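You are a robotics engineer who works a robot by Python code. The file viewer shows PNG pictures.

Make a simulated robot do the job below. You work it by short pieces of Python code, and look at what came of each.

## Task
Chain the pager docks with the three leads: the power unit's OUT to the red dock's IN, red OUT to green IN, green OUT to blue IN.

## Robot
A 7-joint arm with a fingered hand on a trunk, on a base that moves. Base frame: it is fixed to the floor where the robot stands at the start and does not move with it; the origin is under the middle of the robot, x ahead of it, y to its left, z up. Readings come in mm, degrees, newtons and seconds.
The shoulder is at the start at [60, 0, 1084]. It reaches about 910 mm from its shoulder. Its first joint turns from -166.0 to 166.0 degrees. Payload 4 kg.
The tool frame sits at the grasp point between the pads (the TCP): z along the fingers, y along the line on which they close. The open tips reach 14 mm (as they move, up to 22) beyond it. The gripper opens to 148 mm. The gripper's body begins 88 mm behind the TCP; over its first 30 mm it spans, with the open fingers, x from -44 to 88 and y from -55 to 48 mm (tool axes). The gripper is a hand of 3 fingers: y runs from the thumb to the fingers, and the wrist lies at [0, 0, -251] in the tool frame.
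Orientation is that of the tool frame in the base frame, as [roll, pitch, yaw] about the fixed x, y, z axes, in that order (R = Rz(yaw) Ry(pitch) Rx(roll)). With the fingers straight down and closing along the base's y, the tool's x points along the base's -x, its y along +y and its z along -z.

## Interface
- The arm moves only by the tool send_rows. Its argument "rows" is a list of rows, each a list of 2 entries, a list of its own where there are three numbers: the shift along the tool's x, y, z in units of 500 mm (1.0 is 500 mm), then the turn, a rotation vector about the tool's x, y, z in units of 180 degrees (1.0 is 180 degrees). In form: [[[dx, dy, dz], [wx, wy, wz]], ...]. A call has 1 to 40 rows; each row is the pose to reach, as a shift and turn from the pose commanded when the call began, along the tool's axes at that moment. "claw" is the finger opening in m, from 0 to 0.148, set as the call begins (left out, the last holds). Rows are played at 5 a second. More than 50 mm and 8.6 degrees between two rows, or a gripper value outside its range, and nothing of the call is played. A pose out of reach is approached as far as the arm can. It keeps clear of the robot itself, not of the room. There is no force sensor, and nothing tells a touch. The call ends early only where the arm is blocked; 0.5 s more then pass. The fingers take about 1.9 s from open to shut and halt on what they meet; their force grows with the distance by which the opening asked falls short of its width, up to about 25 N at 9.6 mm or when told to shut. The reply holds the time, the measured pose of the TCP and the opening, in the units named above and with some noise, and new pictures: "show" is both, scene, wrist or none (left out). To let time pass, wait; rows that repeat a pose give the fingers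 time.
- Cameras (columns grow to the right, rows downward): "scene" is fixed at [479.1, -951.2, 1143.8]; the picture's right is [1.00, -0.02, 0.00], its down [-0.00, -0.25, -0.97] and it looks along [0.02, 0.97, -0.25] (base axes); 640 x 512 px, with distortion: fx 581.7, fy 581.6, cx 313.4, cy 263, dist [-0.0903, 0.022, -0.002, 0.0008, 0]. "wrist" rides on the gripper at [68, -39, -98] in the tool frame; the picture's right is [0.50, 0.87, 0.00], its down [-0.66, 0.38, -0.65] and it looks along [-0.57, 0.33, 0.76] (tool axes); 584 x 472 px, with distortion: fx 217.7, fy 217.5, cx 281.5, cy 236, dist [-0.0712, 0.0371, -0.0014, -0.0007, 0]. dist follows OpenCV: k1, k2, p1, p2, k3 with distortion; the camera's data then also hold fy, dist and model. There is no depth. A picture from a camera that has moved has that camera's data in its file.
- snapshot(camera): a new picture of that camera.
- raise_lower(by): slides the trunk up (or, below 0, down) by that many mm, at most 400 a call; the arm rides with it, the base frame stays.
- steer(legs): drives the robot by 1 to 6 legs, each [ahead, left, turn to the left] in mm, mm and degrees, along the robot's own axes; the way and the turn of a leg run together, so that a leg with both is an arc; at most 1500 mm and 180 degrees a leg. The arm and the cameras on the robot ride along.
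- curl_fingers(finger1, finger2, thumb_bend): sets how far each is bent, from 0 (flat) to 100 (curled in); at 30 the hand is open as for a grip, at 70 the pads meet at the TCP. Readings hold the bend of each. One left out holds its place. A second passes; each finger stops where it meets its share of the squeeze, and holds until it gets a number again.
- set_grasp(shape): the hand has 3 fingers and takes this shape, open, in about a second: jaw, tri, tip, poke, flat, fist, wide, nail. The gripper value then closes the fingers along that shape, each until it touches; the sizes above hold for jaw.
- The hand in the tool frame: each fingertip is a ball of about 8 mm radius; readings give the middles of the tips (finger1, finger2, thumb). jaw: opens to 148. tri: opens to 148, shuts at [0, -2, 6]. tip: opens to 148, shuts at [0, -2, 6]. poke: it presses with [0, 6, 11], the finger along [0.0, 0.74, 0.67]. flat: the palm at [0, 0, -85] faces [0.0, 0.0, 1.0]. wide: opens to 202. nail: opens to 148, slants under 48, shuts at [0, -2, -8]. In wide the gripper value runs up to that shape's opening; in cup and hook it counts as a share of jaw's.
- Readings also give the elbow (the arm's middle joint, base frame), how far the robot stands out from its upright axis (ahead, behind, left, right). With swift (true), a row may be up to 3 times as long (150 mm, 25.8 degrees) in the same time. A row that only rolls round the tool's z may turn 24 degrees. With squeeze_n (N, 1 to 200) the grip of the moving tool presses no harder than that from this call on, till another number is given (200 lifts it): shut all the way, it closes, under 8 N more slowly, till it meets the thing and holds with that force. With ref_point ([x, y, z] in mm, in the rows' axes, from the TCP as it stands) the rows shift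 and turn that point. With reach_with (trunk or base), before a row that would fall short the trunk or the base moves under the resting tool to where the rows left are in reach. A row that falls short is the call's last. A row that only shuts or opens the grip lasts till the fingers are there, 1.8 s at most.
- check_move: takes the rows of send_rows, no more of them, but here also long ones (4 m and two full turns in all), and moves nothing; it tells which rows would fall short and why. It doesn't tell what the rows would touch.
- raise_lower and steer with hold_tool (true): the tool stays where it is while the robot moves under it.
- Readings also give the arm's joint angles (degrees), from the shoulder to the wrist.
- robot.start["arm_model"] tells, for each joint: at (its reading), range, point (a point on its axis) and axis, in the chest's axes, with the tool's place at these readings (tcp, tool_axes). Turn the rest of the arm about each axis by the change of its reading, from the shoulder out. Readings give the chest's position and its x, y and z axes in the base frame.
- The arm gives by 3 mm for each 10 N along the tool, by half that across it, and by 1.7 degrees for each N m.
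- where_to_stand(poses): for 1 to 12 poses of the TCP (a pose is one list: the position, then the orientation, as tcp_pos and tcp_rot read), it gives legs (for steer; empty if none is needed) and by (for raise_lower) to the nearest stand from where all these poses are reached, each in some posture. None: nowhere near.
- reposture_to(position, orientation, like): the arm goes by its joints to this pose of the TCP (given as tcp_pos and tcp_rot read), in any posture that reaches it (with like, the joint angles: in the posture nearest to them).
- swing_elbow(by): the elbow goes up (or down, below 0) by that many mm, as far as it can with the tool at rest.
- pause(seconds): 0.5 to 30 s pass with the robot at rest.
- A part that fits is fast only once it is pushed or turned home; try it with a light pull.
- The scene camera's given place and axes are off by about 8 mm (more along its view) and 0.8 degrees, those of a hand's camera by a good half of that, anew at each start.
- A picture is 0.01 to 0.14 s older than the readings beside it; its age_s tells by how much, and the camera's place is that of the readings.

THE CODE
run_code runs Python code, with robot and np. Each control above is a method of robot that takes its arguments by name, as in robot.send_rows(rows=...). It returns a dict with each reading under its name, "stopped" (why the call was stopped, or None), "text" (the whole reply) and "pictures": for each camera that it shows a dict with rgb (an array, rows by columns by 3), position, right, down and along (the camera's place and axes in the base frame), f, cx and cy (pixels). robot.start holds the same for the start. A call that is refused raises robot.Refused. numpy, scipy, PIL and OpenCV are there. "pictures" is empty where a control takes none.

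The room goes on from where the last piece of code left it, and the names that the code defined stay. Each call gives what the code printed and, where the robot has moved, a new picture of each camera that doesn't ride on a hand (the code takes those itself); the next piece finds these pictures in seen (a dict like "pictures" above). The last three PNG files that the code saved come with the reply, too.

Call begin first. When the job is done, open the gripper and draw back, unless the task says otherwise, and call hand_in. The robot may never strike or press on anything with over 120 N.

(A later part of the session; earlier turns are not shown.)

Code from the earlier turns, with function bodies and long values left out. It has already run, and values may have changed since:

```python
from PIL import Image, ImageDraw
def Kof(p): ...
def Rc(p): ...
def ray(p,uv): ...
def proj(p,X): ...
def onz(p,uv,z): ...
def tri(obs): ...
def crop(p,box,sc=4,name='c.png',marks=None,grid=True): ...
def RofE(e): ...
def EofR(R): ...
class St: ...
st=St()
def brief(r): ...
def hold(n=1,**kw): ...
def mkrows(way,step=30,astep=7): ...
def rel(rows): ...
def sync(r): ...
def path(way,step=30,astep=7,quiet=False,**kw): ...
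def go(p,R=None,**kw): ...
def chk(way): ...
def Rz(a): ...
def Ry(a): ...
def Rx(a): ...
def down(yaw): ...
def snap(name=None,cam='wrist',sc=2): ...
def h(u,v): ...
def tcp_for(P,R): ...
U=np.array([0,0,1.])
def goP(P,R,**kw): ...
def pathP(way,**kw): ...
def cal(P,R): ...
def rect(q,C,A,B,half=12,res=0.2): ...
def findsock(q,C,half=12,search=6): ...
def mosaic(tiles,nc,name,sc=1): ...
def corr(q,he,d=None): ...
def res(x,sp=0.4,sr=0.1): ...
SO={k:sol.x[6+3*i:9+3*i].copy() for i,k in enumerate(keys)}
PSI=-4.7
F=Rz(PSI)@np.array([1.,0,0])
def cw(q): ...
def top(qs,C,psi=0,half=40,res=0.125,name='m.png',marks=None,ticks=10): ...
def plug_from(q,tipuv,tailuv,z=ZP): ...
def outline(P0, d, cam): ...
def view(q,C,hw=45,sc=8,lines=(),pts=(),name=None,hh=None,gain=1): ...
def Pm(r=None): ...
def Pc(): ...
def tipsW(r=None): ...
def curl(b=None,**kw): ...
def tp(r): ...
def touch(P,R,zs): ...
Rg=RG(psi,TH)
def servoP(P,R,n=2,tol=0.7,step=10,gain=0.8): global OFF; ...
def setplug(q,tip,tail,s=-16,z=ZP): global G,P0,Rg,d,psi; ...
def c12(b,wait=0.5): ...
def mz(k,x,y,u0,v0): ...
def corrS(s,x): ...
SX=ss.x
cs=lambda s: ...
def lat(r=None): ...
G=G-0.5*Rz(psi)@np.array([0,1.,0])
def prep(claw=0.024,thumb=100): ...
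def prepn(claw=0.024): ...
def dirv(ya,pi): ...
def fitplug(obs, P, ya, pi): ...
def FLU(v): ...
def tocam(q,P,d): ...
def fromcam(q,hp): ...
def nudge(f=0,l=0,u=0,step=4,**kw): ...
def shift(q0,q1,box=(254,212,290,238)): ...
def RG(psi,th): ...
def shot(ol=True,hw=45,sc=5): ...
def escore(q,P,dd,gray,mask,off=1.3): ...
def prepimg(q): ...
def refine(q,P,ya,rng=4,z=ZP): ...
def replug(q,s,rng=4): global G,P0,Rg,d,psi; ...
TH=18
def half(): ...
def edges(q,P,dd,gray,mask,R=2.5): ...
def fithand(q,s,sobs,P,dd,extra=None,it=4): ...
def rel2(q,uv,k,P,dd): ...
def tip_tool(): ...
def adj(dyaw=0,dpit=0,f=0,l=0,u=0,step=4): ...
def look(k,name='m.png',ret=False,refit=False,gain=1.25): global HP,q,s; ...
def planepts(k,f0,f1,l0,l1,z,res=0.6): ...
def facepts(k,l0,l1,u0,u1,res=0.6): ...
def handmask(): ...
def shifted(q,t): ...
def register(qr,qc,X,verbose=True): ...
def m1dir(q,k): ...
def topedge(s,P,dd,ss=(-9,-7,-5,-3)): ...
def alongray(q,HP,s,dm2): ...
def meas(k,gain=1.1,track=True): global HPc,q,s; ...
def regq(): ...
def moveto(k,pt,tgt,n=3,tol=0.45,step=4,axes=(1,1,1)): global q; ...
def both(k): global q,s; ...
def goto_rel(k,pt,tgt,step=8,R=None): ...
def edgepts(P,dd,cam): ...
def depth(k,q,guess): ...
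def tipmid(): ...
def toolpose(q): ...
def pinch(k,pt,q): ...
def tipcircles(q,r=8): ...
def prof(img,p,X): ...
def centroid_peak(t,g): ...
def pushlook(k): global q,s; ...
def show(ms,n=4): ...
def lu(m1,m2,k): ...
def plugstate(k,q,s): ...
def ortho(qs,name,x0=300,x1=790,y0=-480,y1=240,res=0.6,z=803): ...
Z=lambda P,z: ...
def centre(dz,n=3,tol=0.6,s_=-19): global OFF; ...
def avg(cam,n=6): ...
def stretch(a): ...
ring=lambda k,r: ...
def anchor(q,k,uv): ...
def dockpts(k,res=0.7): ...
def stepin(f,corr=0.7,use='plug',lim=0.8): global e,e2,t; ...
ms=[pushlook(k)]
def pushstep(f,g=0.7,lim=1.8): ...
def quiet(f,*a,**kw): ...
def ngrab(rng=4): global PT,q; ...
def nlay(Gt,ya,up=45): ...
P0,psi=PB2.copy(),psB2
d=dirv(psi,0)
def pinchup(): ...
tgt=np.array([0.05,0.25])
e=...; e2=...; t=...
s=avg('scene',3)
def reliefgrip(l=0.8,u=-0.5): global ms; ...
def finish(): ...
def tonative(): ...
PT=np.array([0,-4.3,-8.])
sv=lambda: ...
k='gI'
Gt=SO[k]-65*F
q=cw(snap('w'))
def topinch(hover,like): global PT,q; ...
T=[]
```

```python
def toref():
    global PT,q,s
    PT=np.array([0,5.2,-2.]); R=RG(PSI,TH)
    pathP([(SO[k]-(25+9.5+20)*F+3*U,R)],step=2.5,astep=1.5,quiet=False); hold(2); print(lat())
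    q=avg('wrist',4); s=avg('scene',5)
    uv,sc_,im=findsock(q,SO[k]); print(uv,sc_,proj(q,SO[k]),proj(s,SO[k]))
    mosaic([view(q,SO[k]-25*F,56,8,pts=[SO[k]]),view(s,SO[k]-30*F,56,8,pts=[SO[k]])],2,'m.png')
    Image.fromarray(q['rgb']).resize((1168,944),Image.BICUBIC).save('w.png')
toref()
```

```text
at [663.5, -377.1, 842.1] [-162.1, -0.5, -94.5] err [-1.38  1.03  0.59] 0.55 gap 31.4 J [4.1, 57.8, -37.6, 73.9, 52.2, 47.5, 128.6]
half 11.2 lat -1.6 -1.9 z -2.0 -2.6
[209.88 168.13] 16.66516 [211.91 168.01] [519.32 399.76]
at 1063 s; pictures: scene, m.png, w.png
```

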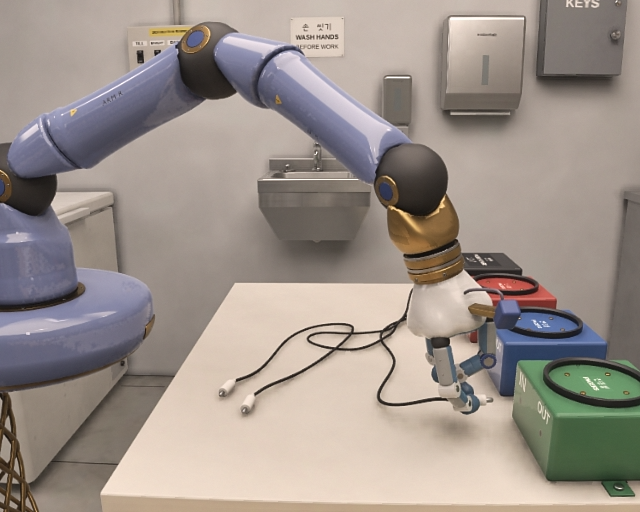

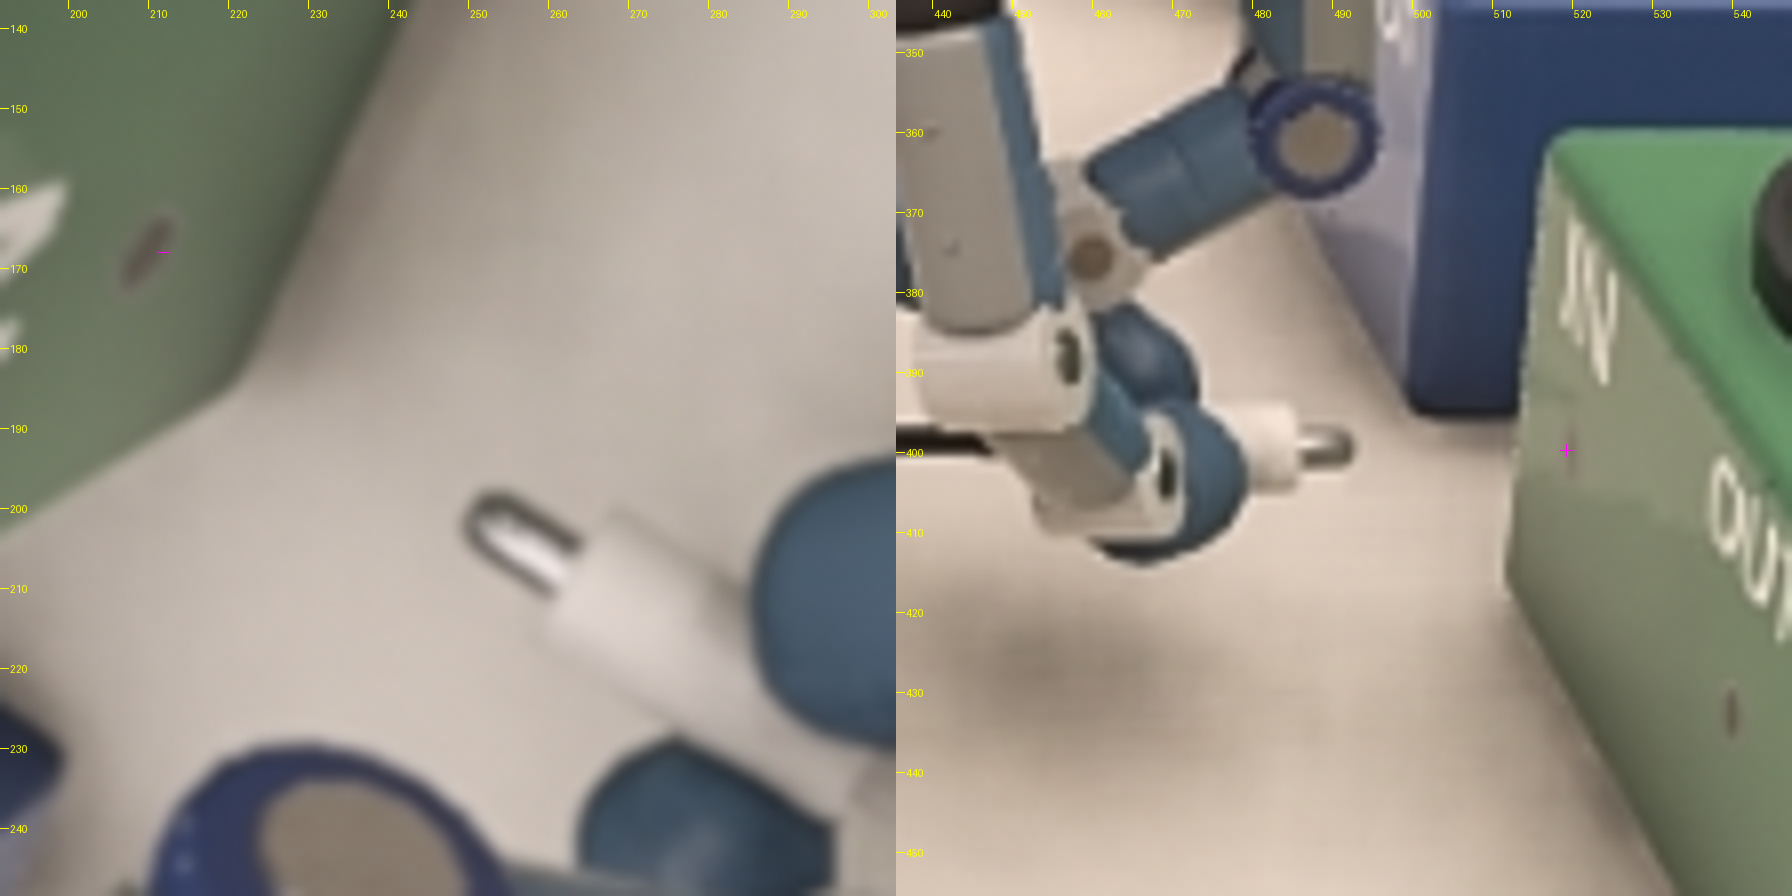

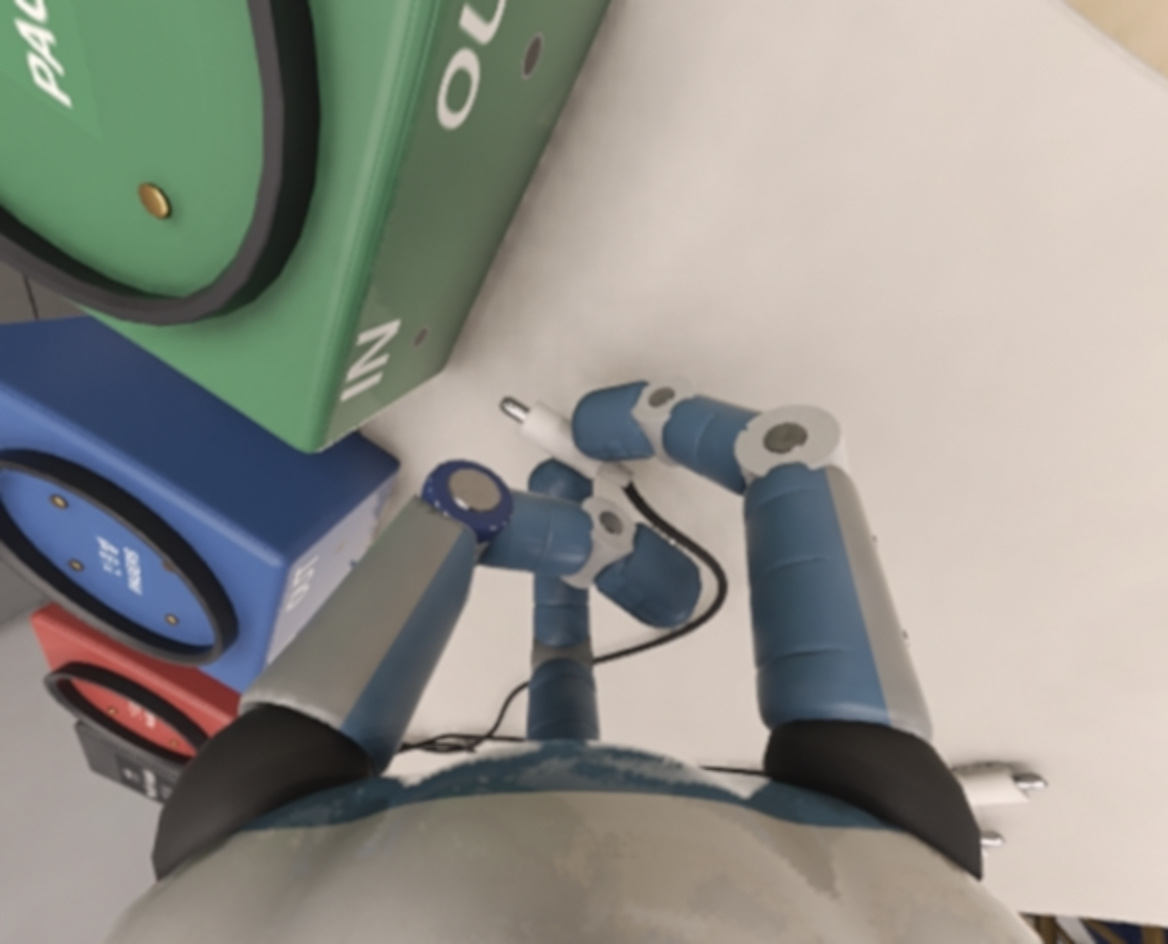

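```python
def darkspot(s,k,hw=4,hh=8):
    u,v=np.round(proj(s,SO[k])).astype(int); I=s['rgb'].astype(float); ch=I[...,1] if k[0]=='g' else I[...,2] if k[0]=='b' else I[...,0]
    A=ch[v-hh:v+hh+1,u-hw:u+hw+1]; bg=np.median(A,axis=1,keepdims=True); D=np.clip(bg-A,0,None); D=np.clip(D-D.max()*.3,0,None)
    yy,xx=np.mgrid[-hh:hh+1,-hw:hw+1]; return np.array([u+(D*xx).sum()/D.sum(),v+(D*yy).sum()/D.sum()])
for kk in ('gI','gO'): print(kk,darkspot(s,kk),proj(s,SO[kk]))
mosaic([view(s,SO[kk],9,30,[ring(kk,4.5)],pts=[SO[kk]],gain=1.3) for kk in('gI','gO')]+[view(q,SO[k],9,30,[ring(k,4.5)],pts=[SO[k]],gain=1.3)],3,'m.png')
```

```text
gI [519.97 399.69] [519.32 399.76]
gO [539.99 432.72] [539.49 432.21]
at 1063 s; pictures: m.png
```

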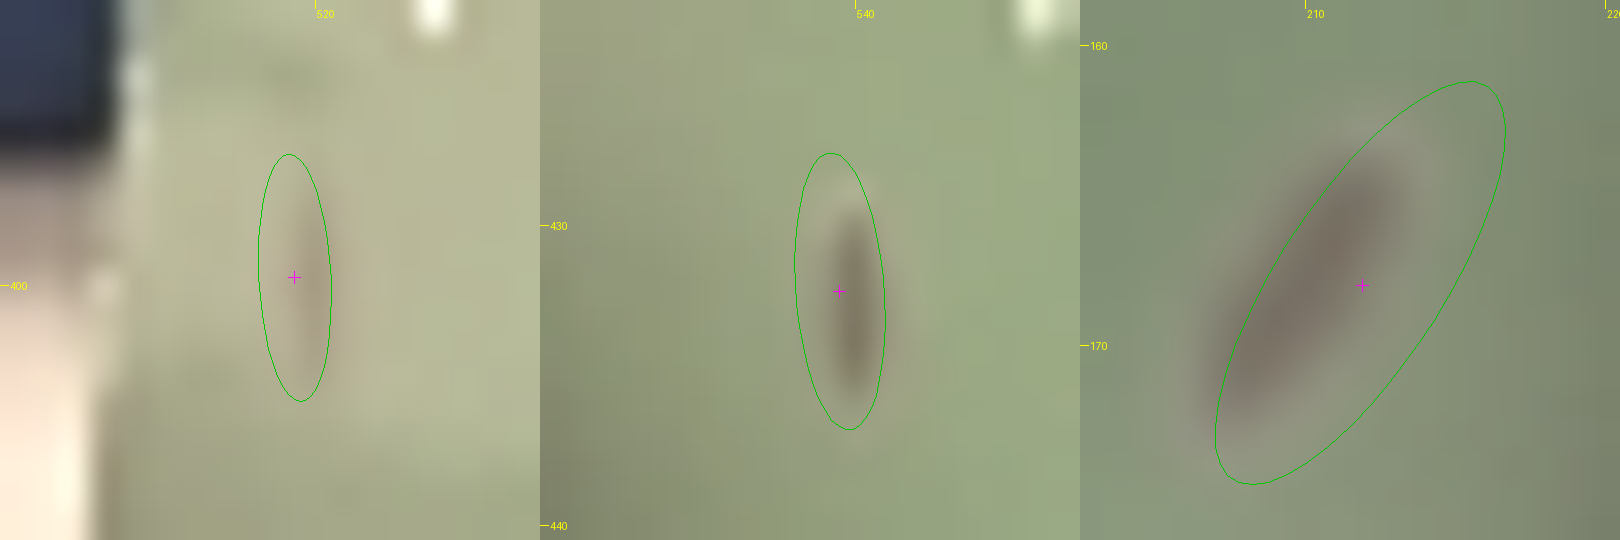

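```python
SSH=np.zeros(3)
cs=lambda s: shifted(corrS(s,SX),SSH)
def sanchor(k,uv):
    global SSH,s
    s0=shifted(s,-SSH); o,r_=ray(s0,uv); SSH=SO[k]-(o+r_*((SO[k]-o)@r_)); s=shifted(s0,SSH); print('scene shift',FLU(SSH))
sanchor(k,(519.85,399.9))
qr=anchor(q,k,(209.85,168.2)); XP=dockpts(k)
P=tri([(qr,(263.3,208.5)),(s,(485.2,399.4))])[0]
sob=[(0,(485.0,399.4),(.6,.25)),(6.75,(490.1,399.4),(.4,.2)),(-40,(448,398.8),(4,1.0))]
Ph,dh=fithand(qr,s,sob,P,dirv(PSI+3,0),it=5)
HP=tocam(qr,Ph,dh); HPc=HP
print(FLU(Ph+9.5*dh-SO[k]),topedge(s,Ph,dh))
mosaic([view(qr,Ph-5*dh,40,10,outline(Ph,dh,qr['position'])),view(s,Ph-12*dh,32,12,outline(Ph,dh,s['position']))[:768,:768].repeat(1,0)[np.linspace(0,767,800).astype(int)][:,np.linspace(0,767,800).astype(int)]],2,'m.png')
```

```text
scene shift [-0.53  0.21  0.06]
anchor shift [-0.82 -0.51 -0.64]
fit [ 675.53 -376.18  837.85] yaw-PSI 1.4 pitch -1.7 n=20 rms 0.45 tipsmid-face [-16.84  -1.97   4.97]
[-28.99   3.06  -1.23] [-0.27  0.15  0.18  0.14]
at 1063 s; pictures: m.png
```

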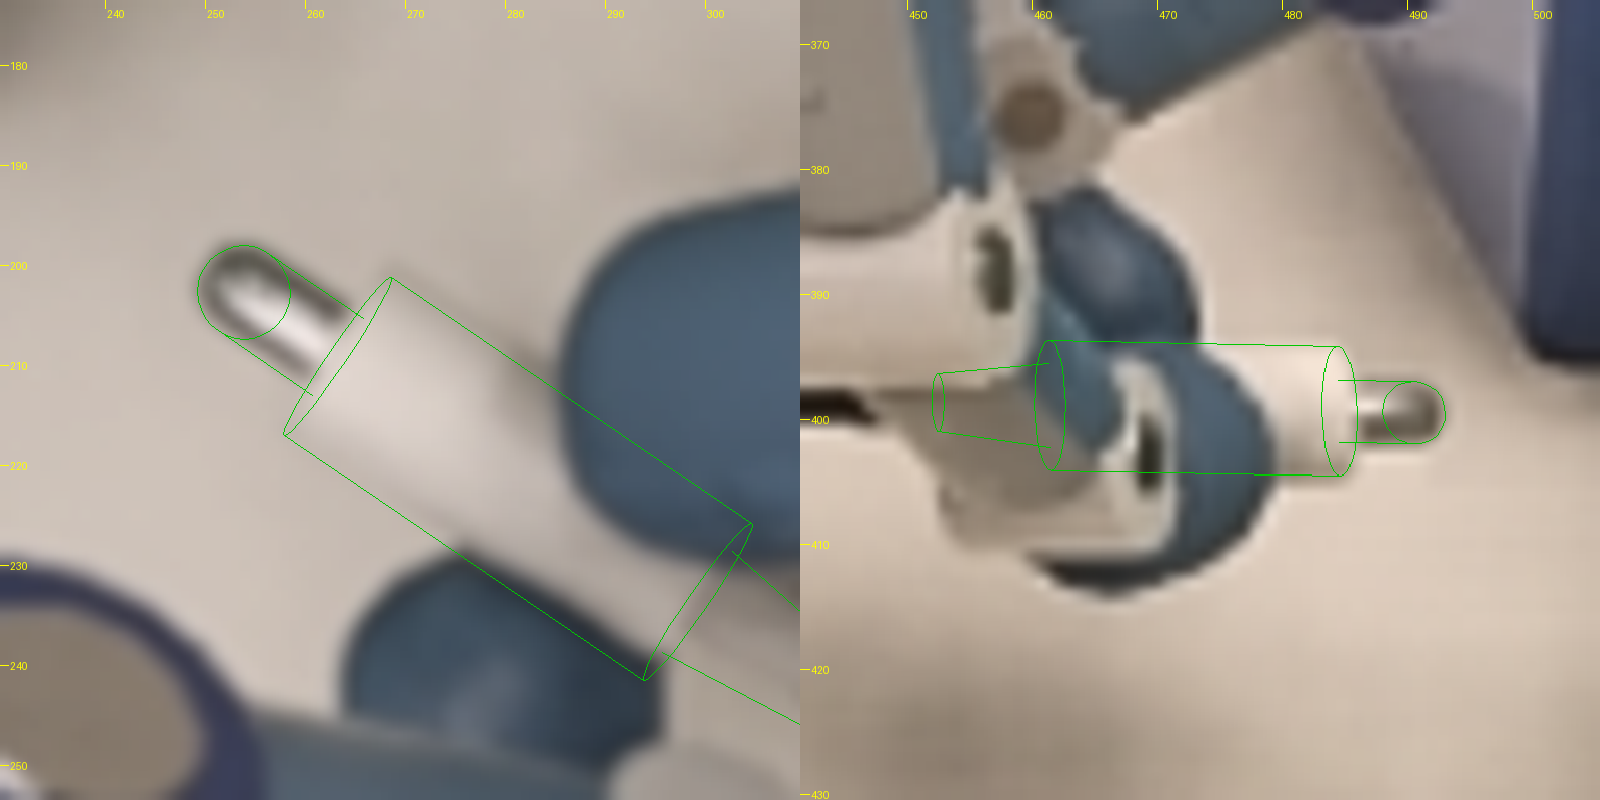

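```python
def approach(dyaw,dpit):
    global q,s,e,e2,t,T,tgt
    q=qr; P,dd=fromcam(qr,HP); e=FLU(P+9.5*dd-SO[k]); adj(dyaw,dpit,f=-11.5-e[0],l=-e[1],u=-e[2],step=2.5); hold(2)
    T=[]; tgt=np.array([0.0,0.15])
    e,e2,t=meas(k); T.append(t)
    nudge(-4.5-e2[0],(tgt[0]-e2[1])*.8,(tgt[1]-e2[2])*.8,step=2); hold(2)
    e,e2,t=meas(k); T.append(t)
    s=avg('scene',3); P,dd=fromcam(q,HPc); T.append(view(s,P,20,12,outline(P,dd,s['position']),pts=[SO[k]]))
    mosaic(T,3,'m.png')
approach(-2.5,1.2)
```

```text
hand [-11.55   0.99   0.53] | plug tip [-11.39   0.9    0.43] yaw -1.0 edge 0.1 half 11.2 lat -1.6 -1.9 z -2.0 -2.6
hand [-5.87 -0.38  0.02] | plug tip [-5.73 -0.34  0.  ] yaw 1.7 edge 0.8 half 11.2 lat -1.6 -1.9 z -2.0 -2.6
at 1067 s; pictures: scene, m.png
```

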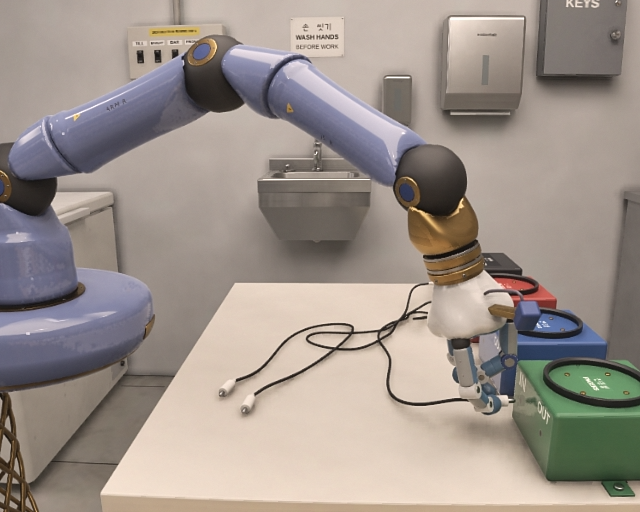

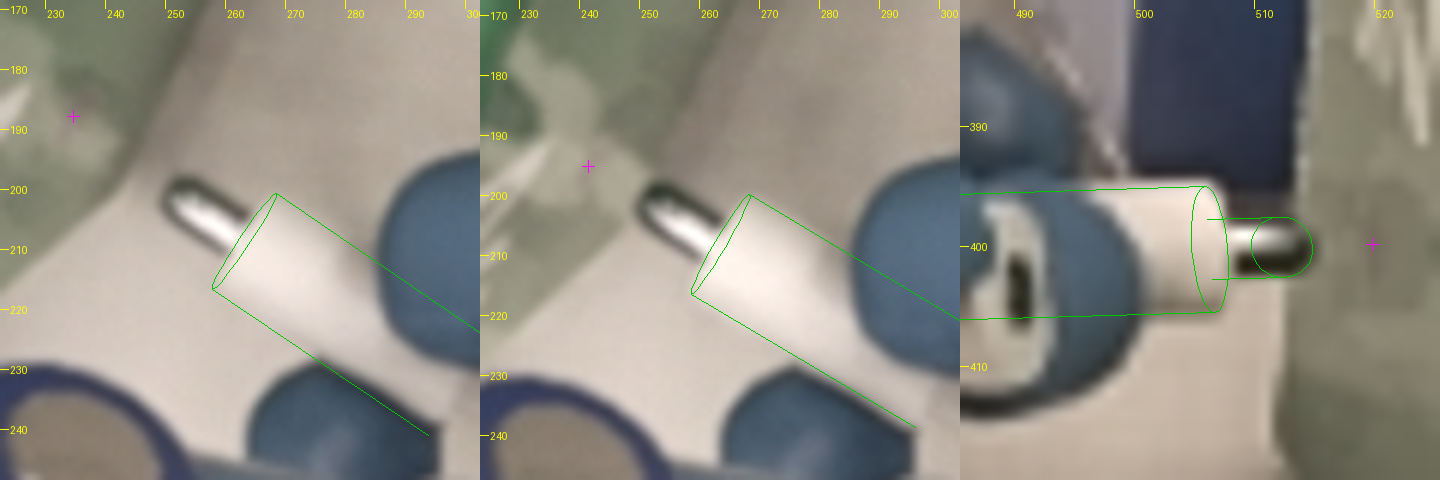

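```python
def enter():
    global T,s
    T=[]
    for i in range(9):
        stepin(float(np.clip(-e2[0]*0.5,0.9,2.2)))
        if e[0]-e2[0]>0.6 or e2[0]>1.5: break
    P,dd=fromcam(q,HPc); T.append(view(s,P,20,12,outline(P,dd,s['position']),pts=[SO[k]]))
    mosaic(T[-6:],3,'m.png')
enter()
```

```text
hand [-3.46 -0.34  0.95] | plug tip [-3.36 -0.26  0.88] yaw 2.1 edge 0.2 half 11.2 lat -1.6 -1.9 z -2.0 -2.6
hand [-1.25 -0.1  -0.48] | plug tip [-1.21 -0.03 -0.57] yaw 2.1 edge 0.4 half 11.2 lat -1.6 -1.9 z -2.0 -2.6
hand [-0.01  0.01  0.17] | plug tip [0.14 0.23 0.12] yaw 2.5 edge 0.7 half 11.2 lat -1.6 -1.9 z -2.0 -2.6
hand [ 0.49 -0.11  0.59] | plug tip [ 0.28 -0.1   0.37] yaw 2.3 edge 0.6 half 11.2 lat -1.6 -1.9 z -2.0 -2.6
hand [ 0.48 -0.09  0.58] | plug tip [ 0.28 -0.07  0.36] yaw 2.4 edge 0.6 half 11.2 lat -1.6 -1.9 z -2.0 -2.6
hand [ 1.67 -0.32  0.95] | plug tip [ 0.88 -0.27  0.72] yaw 2.7 edge 0.4 half 11.2 lat -1.6 -0.3 z -2.0 -1.0
at 1073 s; pictures: scene, m.png
```

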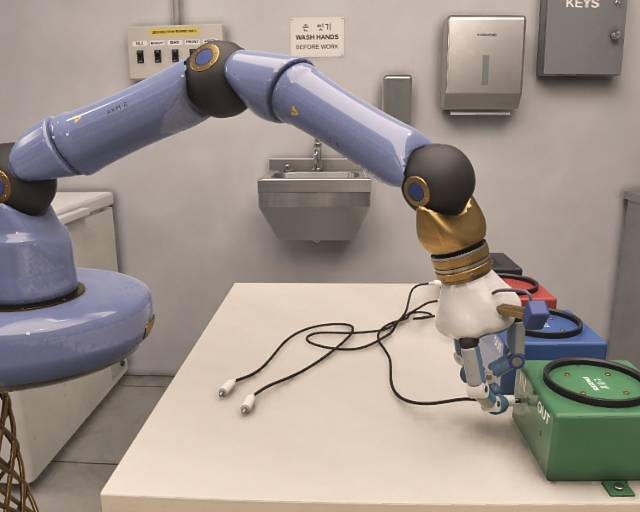

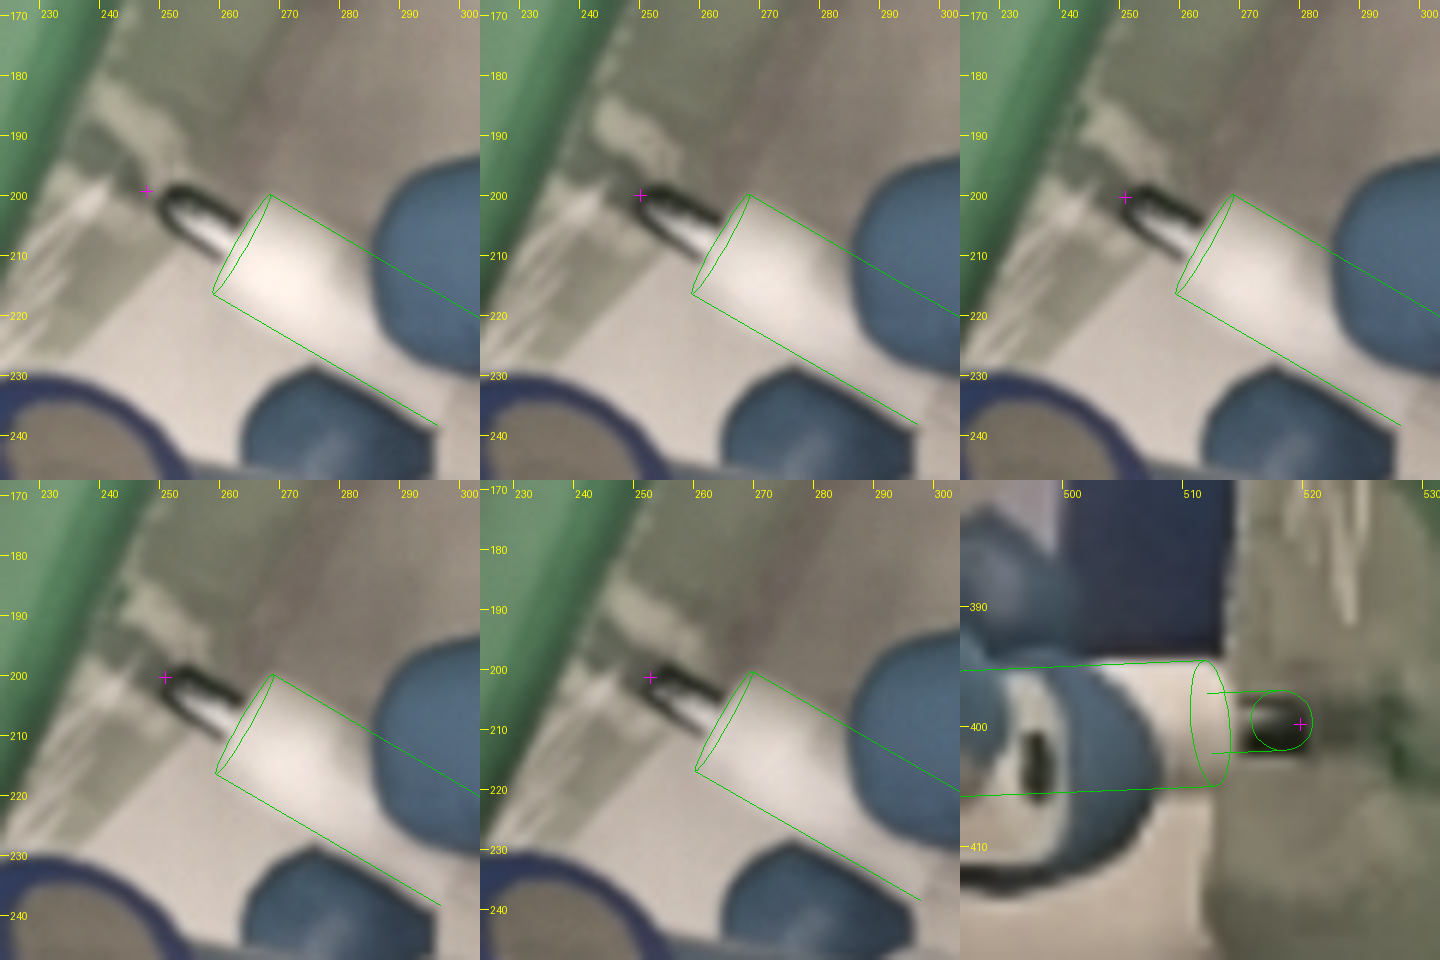

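```python
def push14():
    global T,e,e2,t,s
    T=[]
    hold(1,squeeze_n=14); c12(90); e,e2,t=meas(k); T.append(t)
    for i in range(6):
        c=np.clip(-0.4*(e[1:]-np.array([0.2,0.3])),-.4,.4)
        nudge(0.85,c[0],c[1]); hold(2); e,e2,t=meas(k); T.append(t)
        if e[0]-e2[0]>1.8: break
    s=avg('scene',3); P,dd=fromcam(q,HPc); T.append(view(s,P,20,12,pts=[SO[k],P]))
    mosaic(T[-6:],3,'m.png')
push14()
```

```text
c 90 [71.0, 71.0, 100.0] [[11.2, 4.7, -1.8], [-10.8, 5.3, -2.2]] [842.98 843.16]
hand [ 1.61 -0.13  1.02] | plug tip [ 1.75 -0.25  0.67] yaw 2.0 edge 0.3 half 11.0 lat -1.5 -0.8 z -1.8 -2.2
hand [ 2.02 -0.16  0.65] | plug tip [ 2.04 -0.12  0.39] yaw 2.7 edge 0.7 half 11.0 lat -1.5 -0.8 z -1.8 -2.2
hand [ 2.07 -0.26  0.53] | plug tip [ 2.1  -0.13  0.33] yaw 2.8 edge 0.7 half 11.0 lat -1.5 -0.8 z -1.8 -2.2
hand [ 3.16 -0.03  0.01] | plug tip [ 2.69  0.25 -0.09] yaw 3.1 edge 0.7 half 11.1 lat -1.3 -0.8 z -2.4 -2.2
hand [ 3.59 -0.42 -0.15] | plug tip [ 2.67 -0.15 -0.25] yaw 3.0 edge 0.5 half 11.1 lat -1.3 -0.8 z -2.4 -2.2
hand [ 3.91  0.43 -0.21] | plug tip [ 2.54  0.47 -0.44] yaw 2.4 edge 0.3 half 10.9 lat -1.3 -0.1 z -2.4 -1.4
hand [5.2  0.35 0.46] | plug tip [ 3.43 -0.13 -0.08] yaw 1.4 edge 0.6 half 10.9 lat -1.3 -0.1 z -2.4 -1.4
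at 1080 s; pictures: scene, m.png
```

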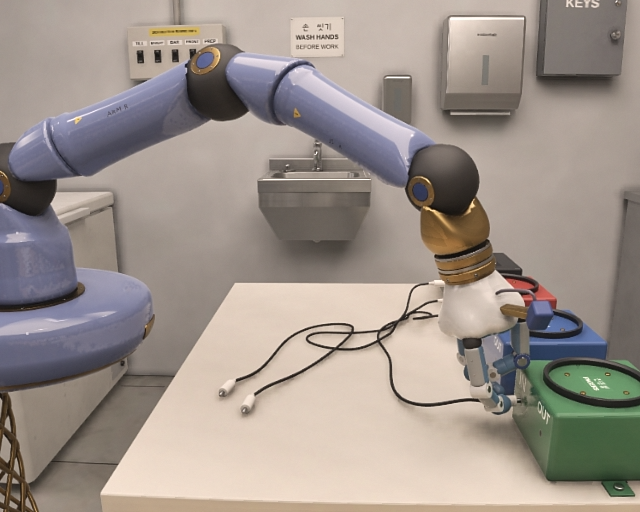

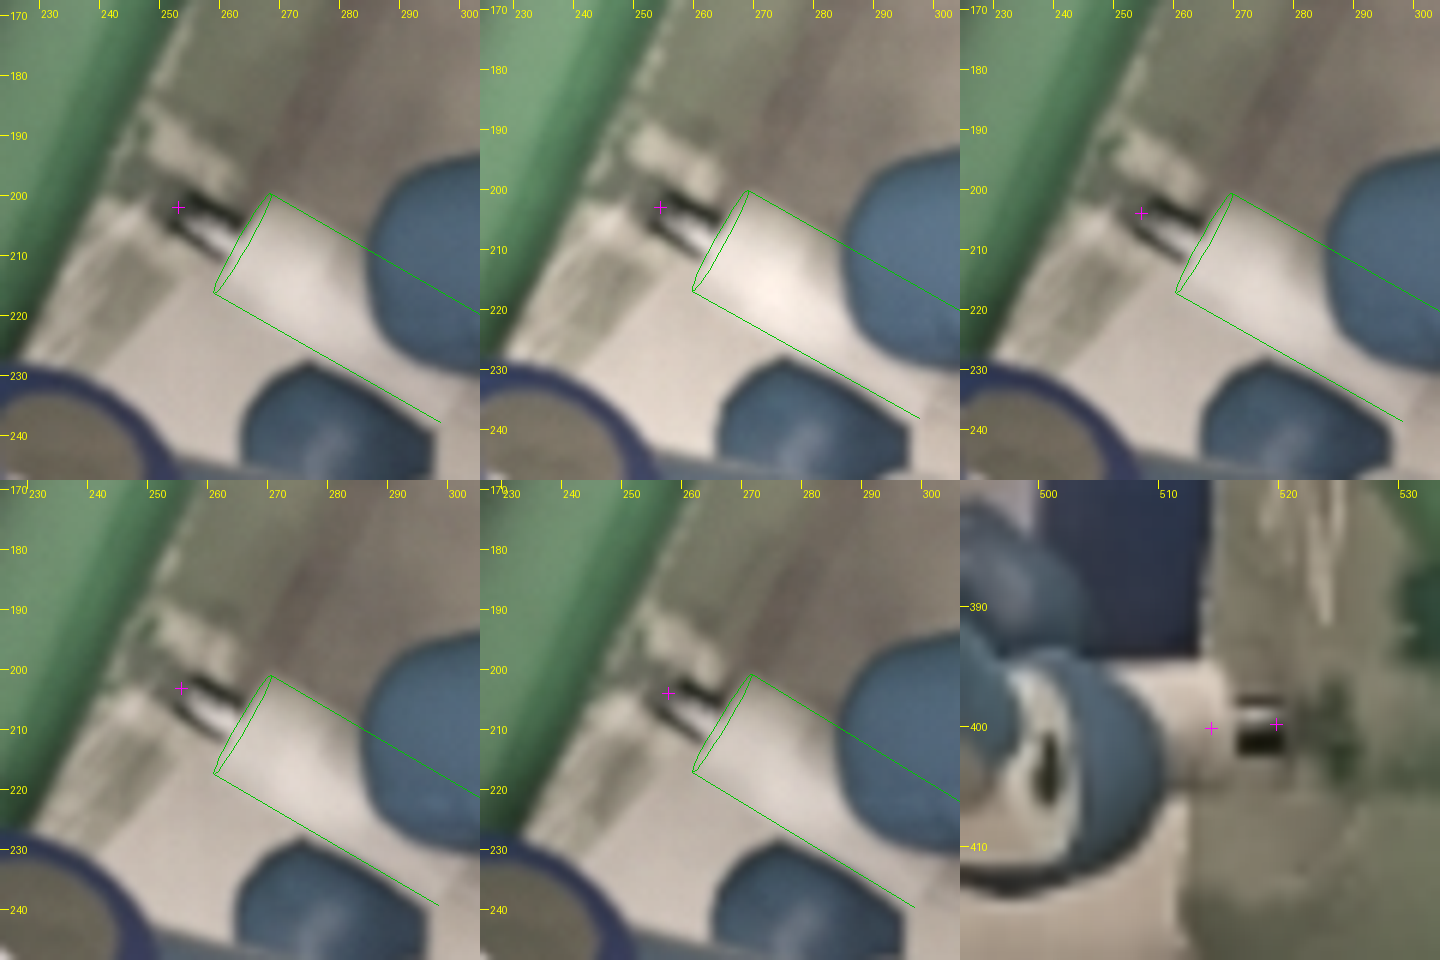

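```python
def push200():
    global T,e,e2,t,s
    T=[]
    hold(1,squeeze_n=200); c12(90); e,e2,t=meas(k); T.append(t)
    for i in range(5):
        P,dd=fromcam(q,HPc); ya=np.degrees(np.arctan2(dd[1],dd[0]))-PSI
        nudge(0.9,np.clip(ya*0.2,-.7,.7),np.clip(0.4*(0.5-e[2]),-.4,.4)); hold(2); e,e2,t=meas(k); T.append(t)
        if e[0]-e2[0]>3.2: break
    s=avg('scene',3); P,dd=fromcam(q,HPc); T.append(view(s,P,20,12,pts=[SO[k],P]))
    mosaic(T[-6:],3,'m.png')
push200()
```

```text
c 90 [71.0, 71.0, 100.0] [[11.2, 3.7, -1.2], [-11.0, 5.2, -0.9]] [842.62 841.9 ]
hand [4.68 0.07 0.26] | plug tip [ 3.57 -0.21 -0.15] yaw 2.8 edge 0.3 half 11.1 lat -2.4 -1.0 z -1.2 -0.9
hand [5.16 0.75 0.04] | plug tip [ 3.81  0.23 -0.5 ] yaw 2.3 edge 0.3 half 11.3 lat -0.9 -1.0 z -0.7 -0.9
hand [6.25 0.5  0.89] | plug tip [ 4.15 -0.3   0.21] yaw 1.8 edge 0.2 half 11.4 lat -0.9 -0.3 z -0.7 -0.5
hand [6.33 1.   0.66] | plug tip [ 4.23 -0.07 -0.19] yaw 1.2 edge 0.4 half 11.1 lat -0.9 -1.3 z -0.7 -1.4
hand [7.38 1.15 0.71] | plug tip [ 4.39  0.04 -0.15] yaw 1.2 edge 0.3 half 11.1 lat -0.9 0.0 z -0.7 -1.1
hand [8.74 0.94 0.85] | plug tip [ 4.5 -0.   0.1] yaw 1.7 edge 0.2 half 11.1 lat -0.9 0.0 z -0.7 -1.1
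at 1087 s; pictures: scene, m.png
```

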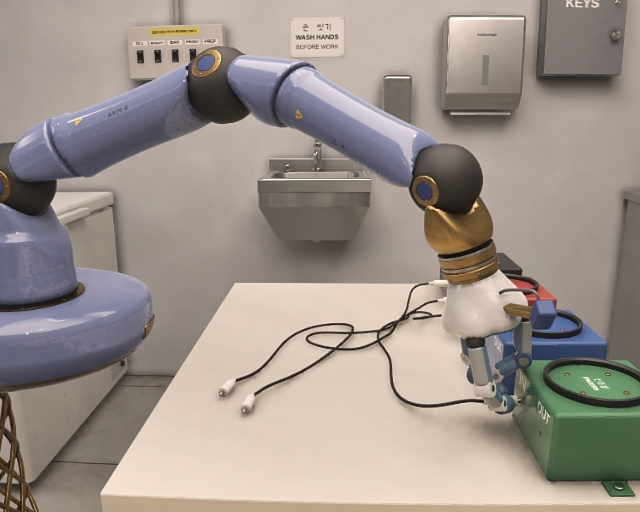

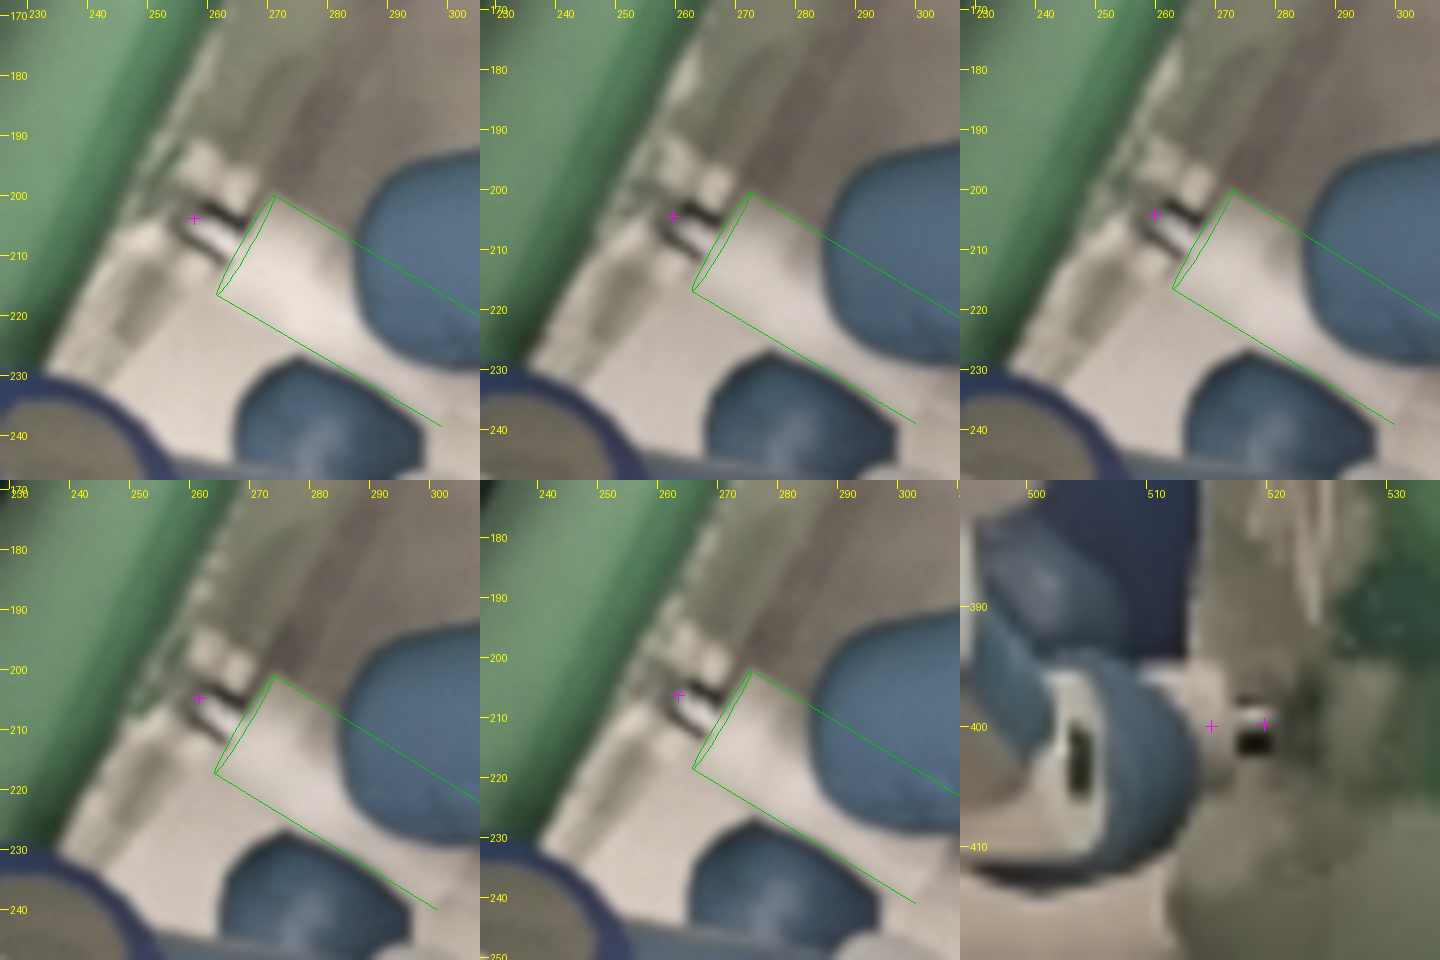

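```python
def letgo():
    global T
    nudge(-1.4,0,0.3); hold(1); c12(64,0.8); T=both(k); print(lat())
    nudge(-8,0,30,step=5); nudge(-8,0,15,step=5); hold(1)
    T+=both(k); print(np.round(plugstate(k,q,s),2))
    mosaic(T,2,'m.png')
letgo()
```

```text
c 64 [64.0, 64.0, 100.0] [[17.1, 10.1, 5.7], [-15.8, 9.1, 6.6]] [834.18 833.54]
half 16.5 lat 0.2 -0.0 z 5.7 6.6
[ 4.85  0.11  0.23 -0.26  0.21]
at 1093 s; pictures: scene, m.png
```

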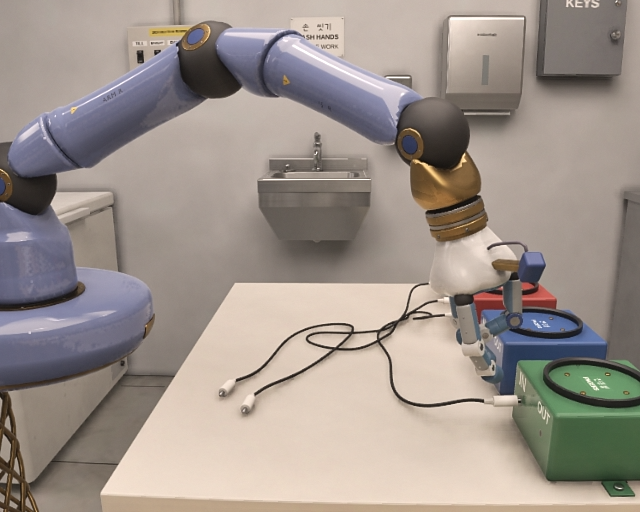

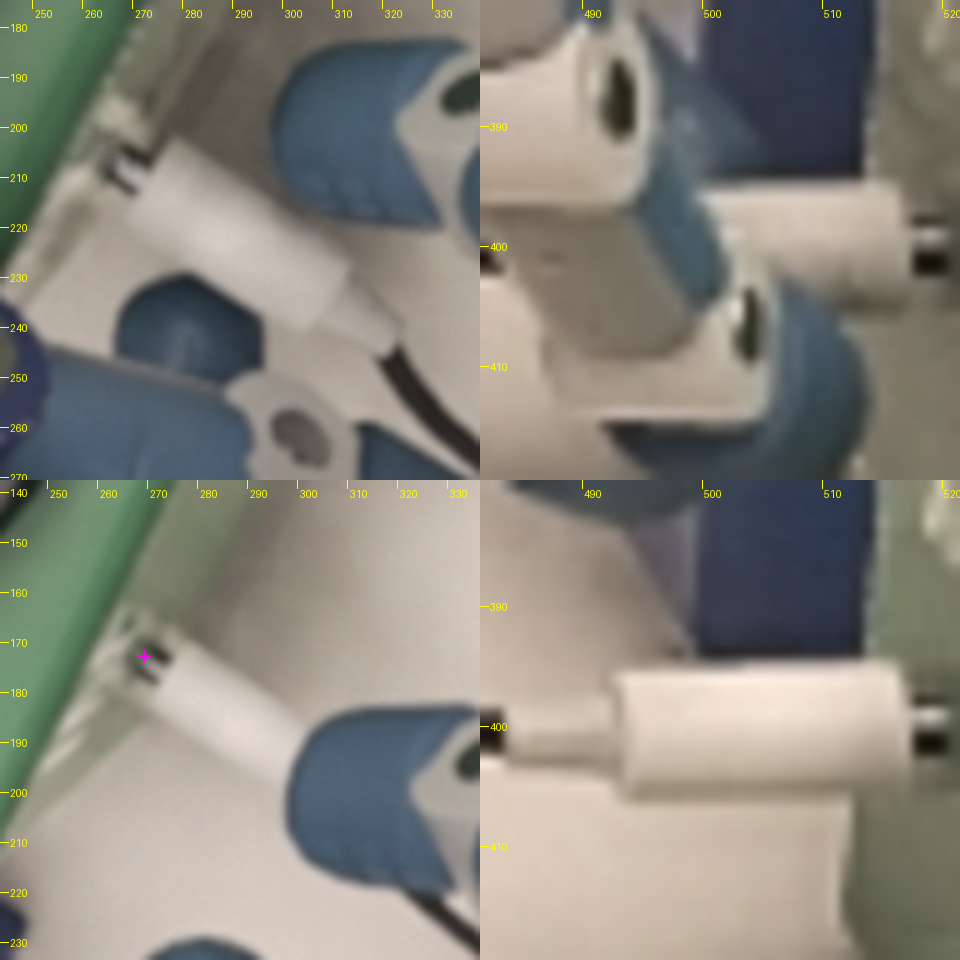

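```python
_pl=pushlook
def pushlook(k):
    m=_pl(k)
    if k[0]!='r': m['t'][1]=view(s,SO[k]-18*F,30,8,outline(SO[k]-m['gap']*F,F,s['position'])[2:4])
    return m
reliefgrip(l=1.3,u=0.3)
```

```text
nail [68.0, 68.0, 56.0] [[17.9, 11.2, -9.1], [-18.7, 11.3, -8.1], [-0.2, -21.1, -8.4]] gap 26.8
prep [68.0, 68.0, 100.0] [[17.9, 11.2, -9.1], [-18.7, 11.3, -8.1], [-1.0, 27.9, -37.5]] gap 23.9
pinch at [-36.93   1.46  11.75]
pinch at [-37.79   1.28   0.41]
pinch [-45.49   1.47   0.99] lag 3.7 | gap 4.69 m1 front -0.1 rear -0.1 | m2 front 0.2 rear -0.2 half 18.5 lat 1.1 0.4 z -8.2 -8.1
c 88 [73.0, 73.0, 100.0] [[9.3, 4.9, -6.9], [-9.6, 4.8, -7.3]] [841.5  841.78]
pinch [-39.34   1.37   2.33] lag 4.2 | gap 4.51 m1 front -0.4 rear -0.4 | m2 front 0.3 rear 0.2 half 9.4 lat -0.4 -0.6 z -6.9 -7.3
c 88 [73.0, 73.0, 100.0] [[7.7, 3.2, -5.5], [-8.1, 4.1, -4.8]] [841.14 840.09]
pinch [-38.62   1.22   1.06] lag 5.3 | gap 4.61 m1 front -0.6 rear -1.4 | m2 front -0.6 rear -1.3 half 7.9 lat -1.1 -0.5 z -5.5 -4.8
at 1115 s; pictures: scene, m.png
```

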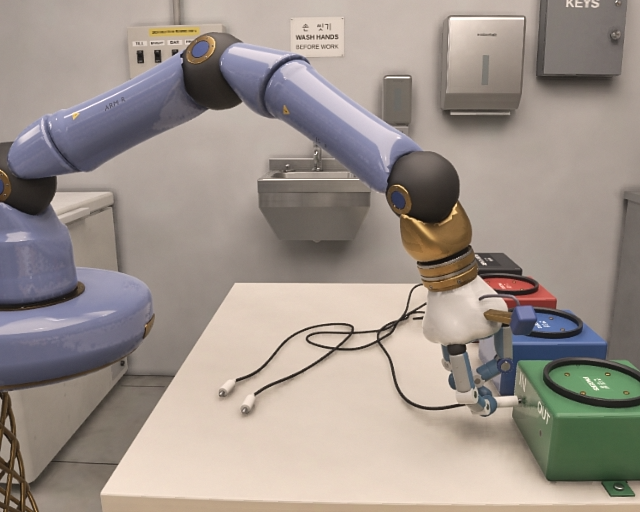

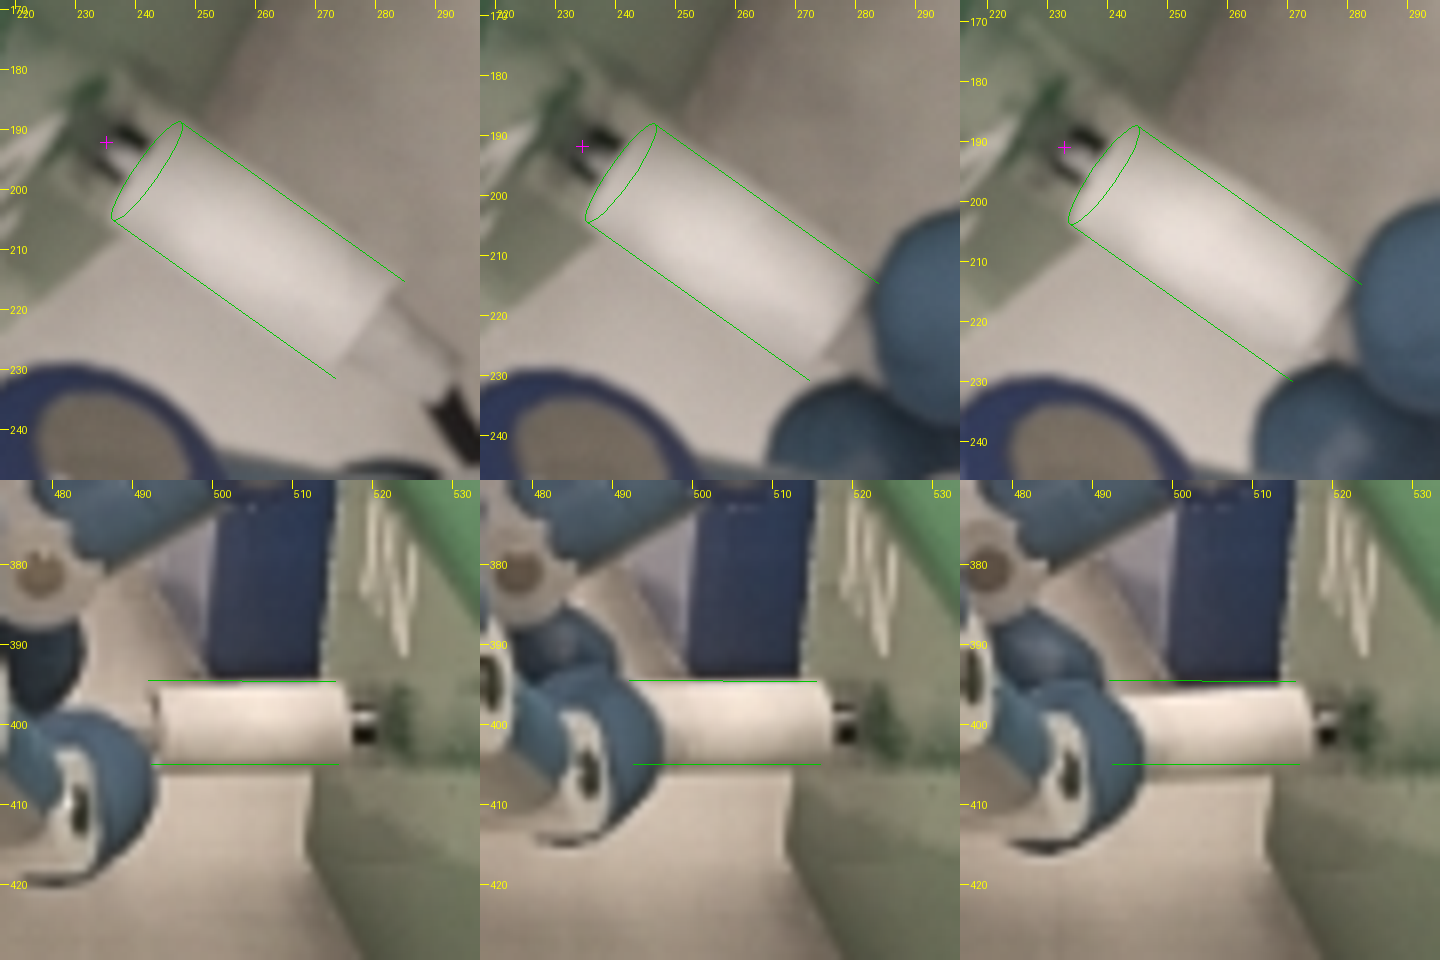

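```python
def pushhome():
    global LAG0
    LAG0=ms[0]['lag']
    pushstep(0); pushstep(0.3)
    for i in range(11):
        pushstep(1.2,g=0.6,lim=0.9)
        if ms[-1]['e'][0]>-33.5 or ms[-1]['lag']>LAG0+7: break
    show(ms,4)
TM=np.array([0.0,0.25]); pushhome()
```

```text
nudge 0 [0.94 1.44]
pinch [-38.59   1.76   2.93] lag 5.2 | gap 4.46 m1 front -0.2 rear -0.4 | m2 front 0.2 rear -0.1 half 7.9 lat -1.1 -0.5 z -5.5 -4.8
  nudge 0.3 [0.29 0.31]
pinch [-38.58   1.76   2.94] lag 5.5 | gap 4.44 m1 front -0.3 rear -0.4 | m2 front 0.2 rear -0.1 half 7.9 lat -1.1 -0.5 z -5.5 -4.8
  nudge 1.2 [0.26 0.26]
pinch [-38.06   1.17   2.87] lag 6.0 | gap 4.36 m1 front -0.4 rear -0.5 | m2 front 0.1 rear -0.6 half 7.5 lat -1.1 0.2 z -5.5 -5.3
  nudge 1.2 [0.02 0.9 ]
pinch [-38.4    1.     4.16] lag 6.6 | gap 4.27 m1 front -0.1 rear -0.0 | m2 front 0.3 rear 0.3 half 7.6 lat 0.3 0.2 z -5.8 -5.3
  nudge 1.2 [ 0.03 -0.02]
pinch [-37.54   1.48   2.77] lag 6.5 | gap 4.29 m1 front -0.2 rear -0.4 | m2 front 0.2 rear -0.1 half 8.4 lat 1.0 0.3 z -4.9 -4.2
  nudge 1.2 [0.32 0.17]
pinch [-37.05   2.13   2.  ] lag 7.0 | gap 4.22 m1 front -0.1 rear -0.1 | m2 front 0.2 rear -0.2 half 8.5 lat 1.5 0.3 z -4.0 -4.2
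  nudge 1.2 [-0.15  0.53]
pinch [-36.32   2.65   2.17] lag 7.2 | gap 4.20 m1 front -0.1 rear 0.0 | m2 front 0.3 rear 0.3 half 9.0 lat 1.6 0.5 z -4.2 -3.1
  nudge 1.2 [-0.06  0.03]
pinch [-34.     2.35   2.51] lag 6.8 | gap 2.07 m1 front -0.0 rear 0.0 | m2 front 0.3 rear 0.3 half 8.4 lat 0.8 0.3 z -3.6 -4.5
  nudge 1.2 [-0.06  0.02]
pinch [-32.54   2.06   2.69] lag 6.5 | gap 4.07 m1 front -0.3 rear -0.3 | m2 front 0.3 rear 0.2 half 8.4 lat 0.8 0.3 z -3.6 -4.5
at 1122 s; pictures: scene, m.png
```

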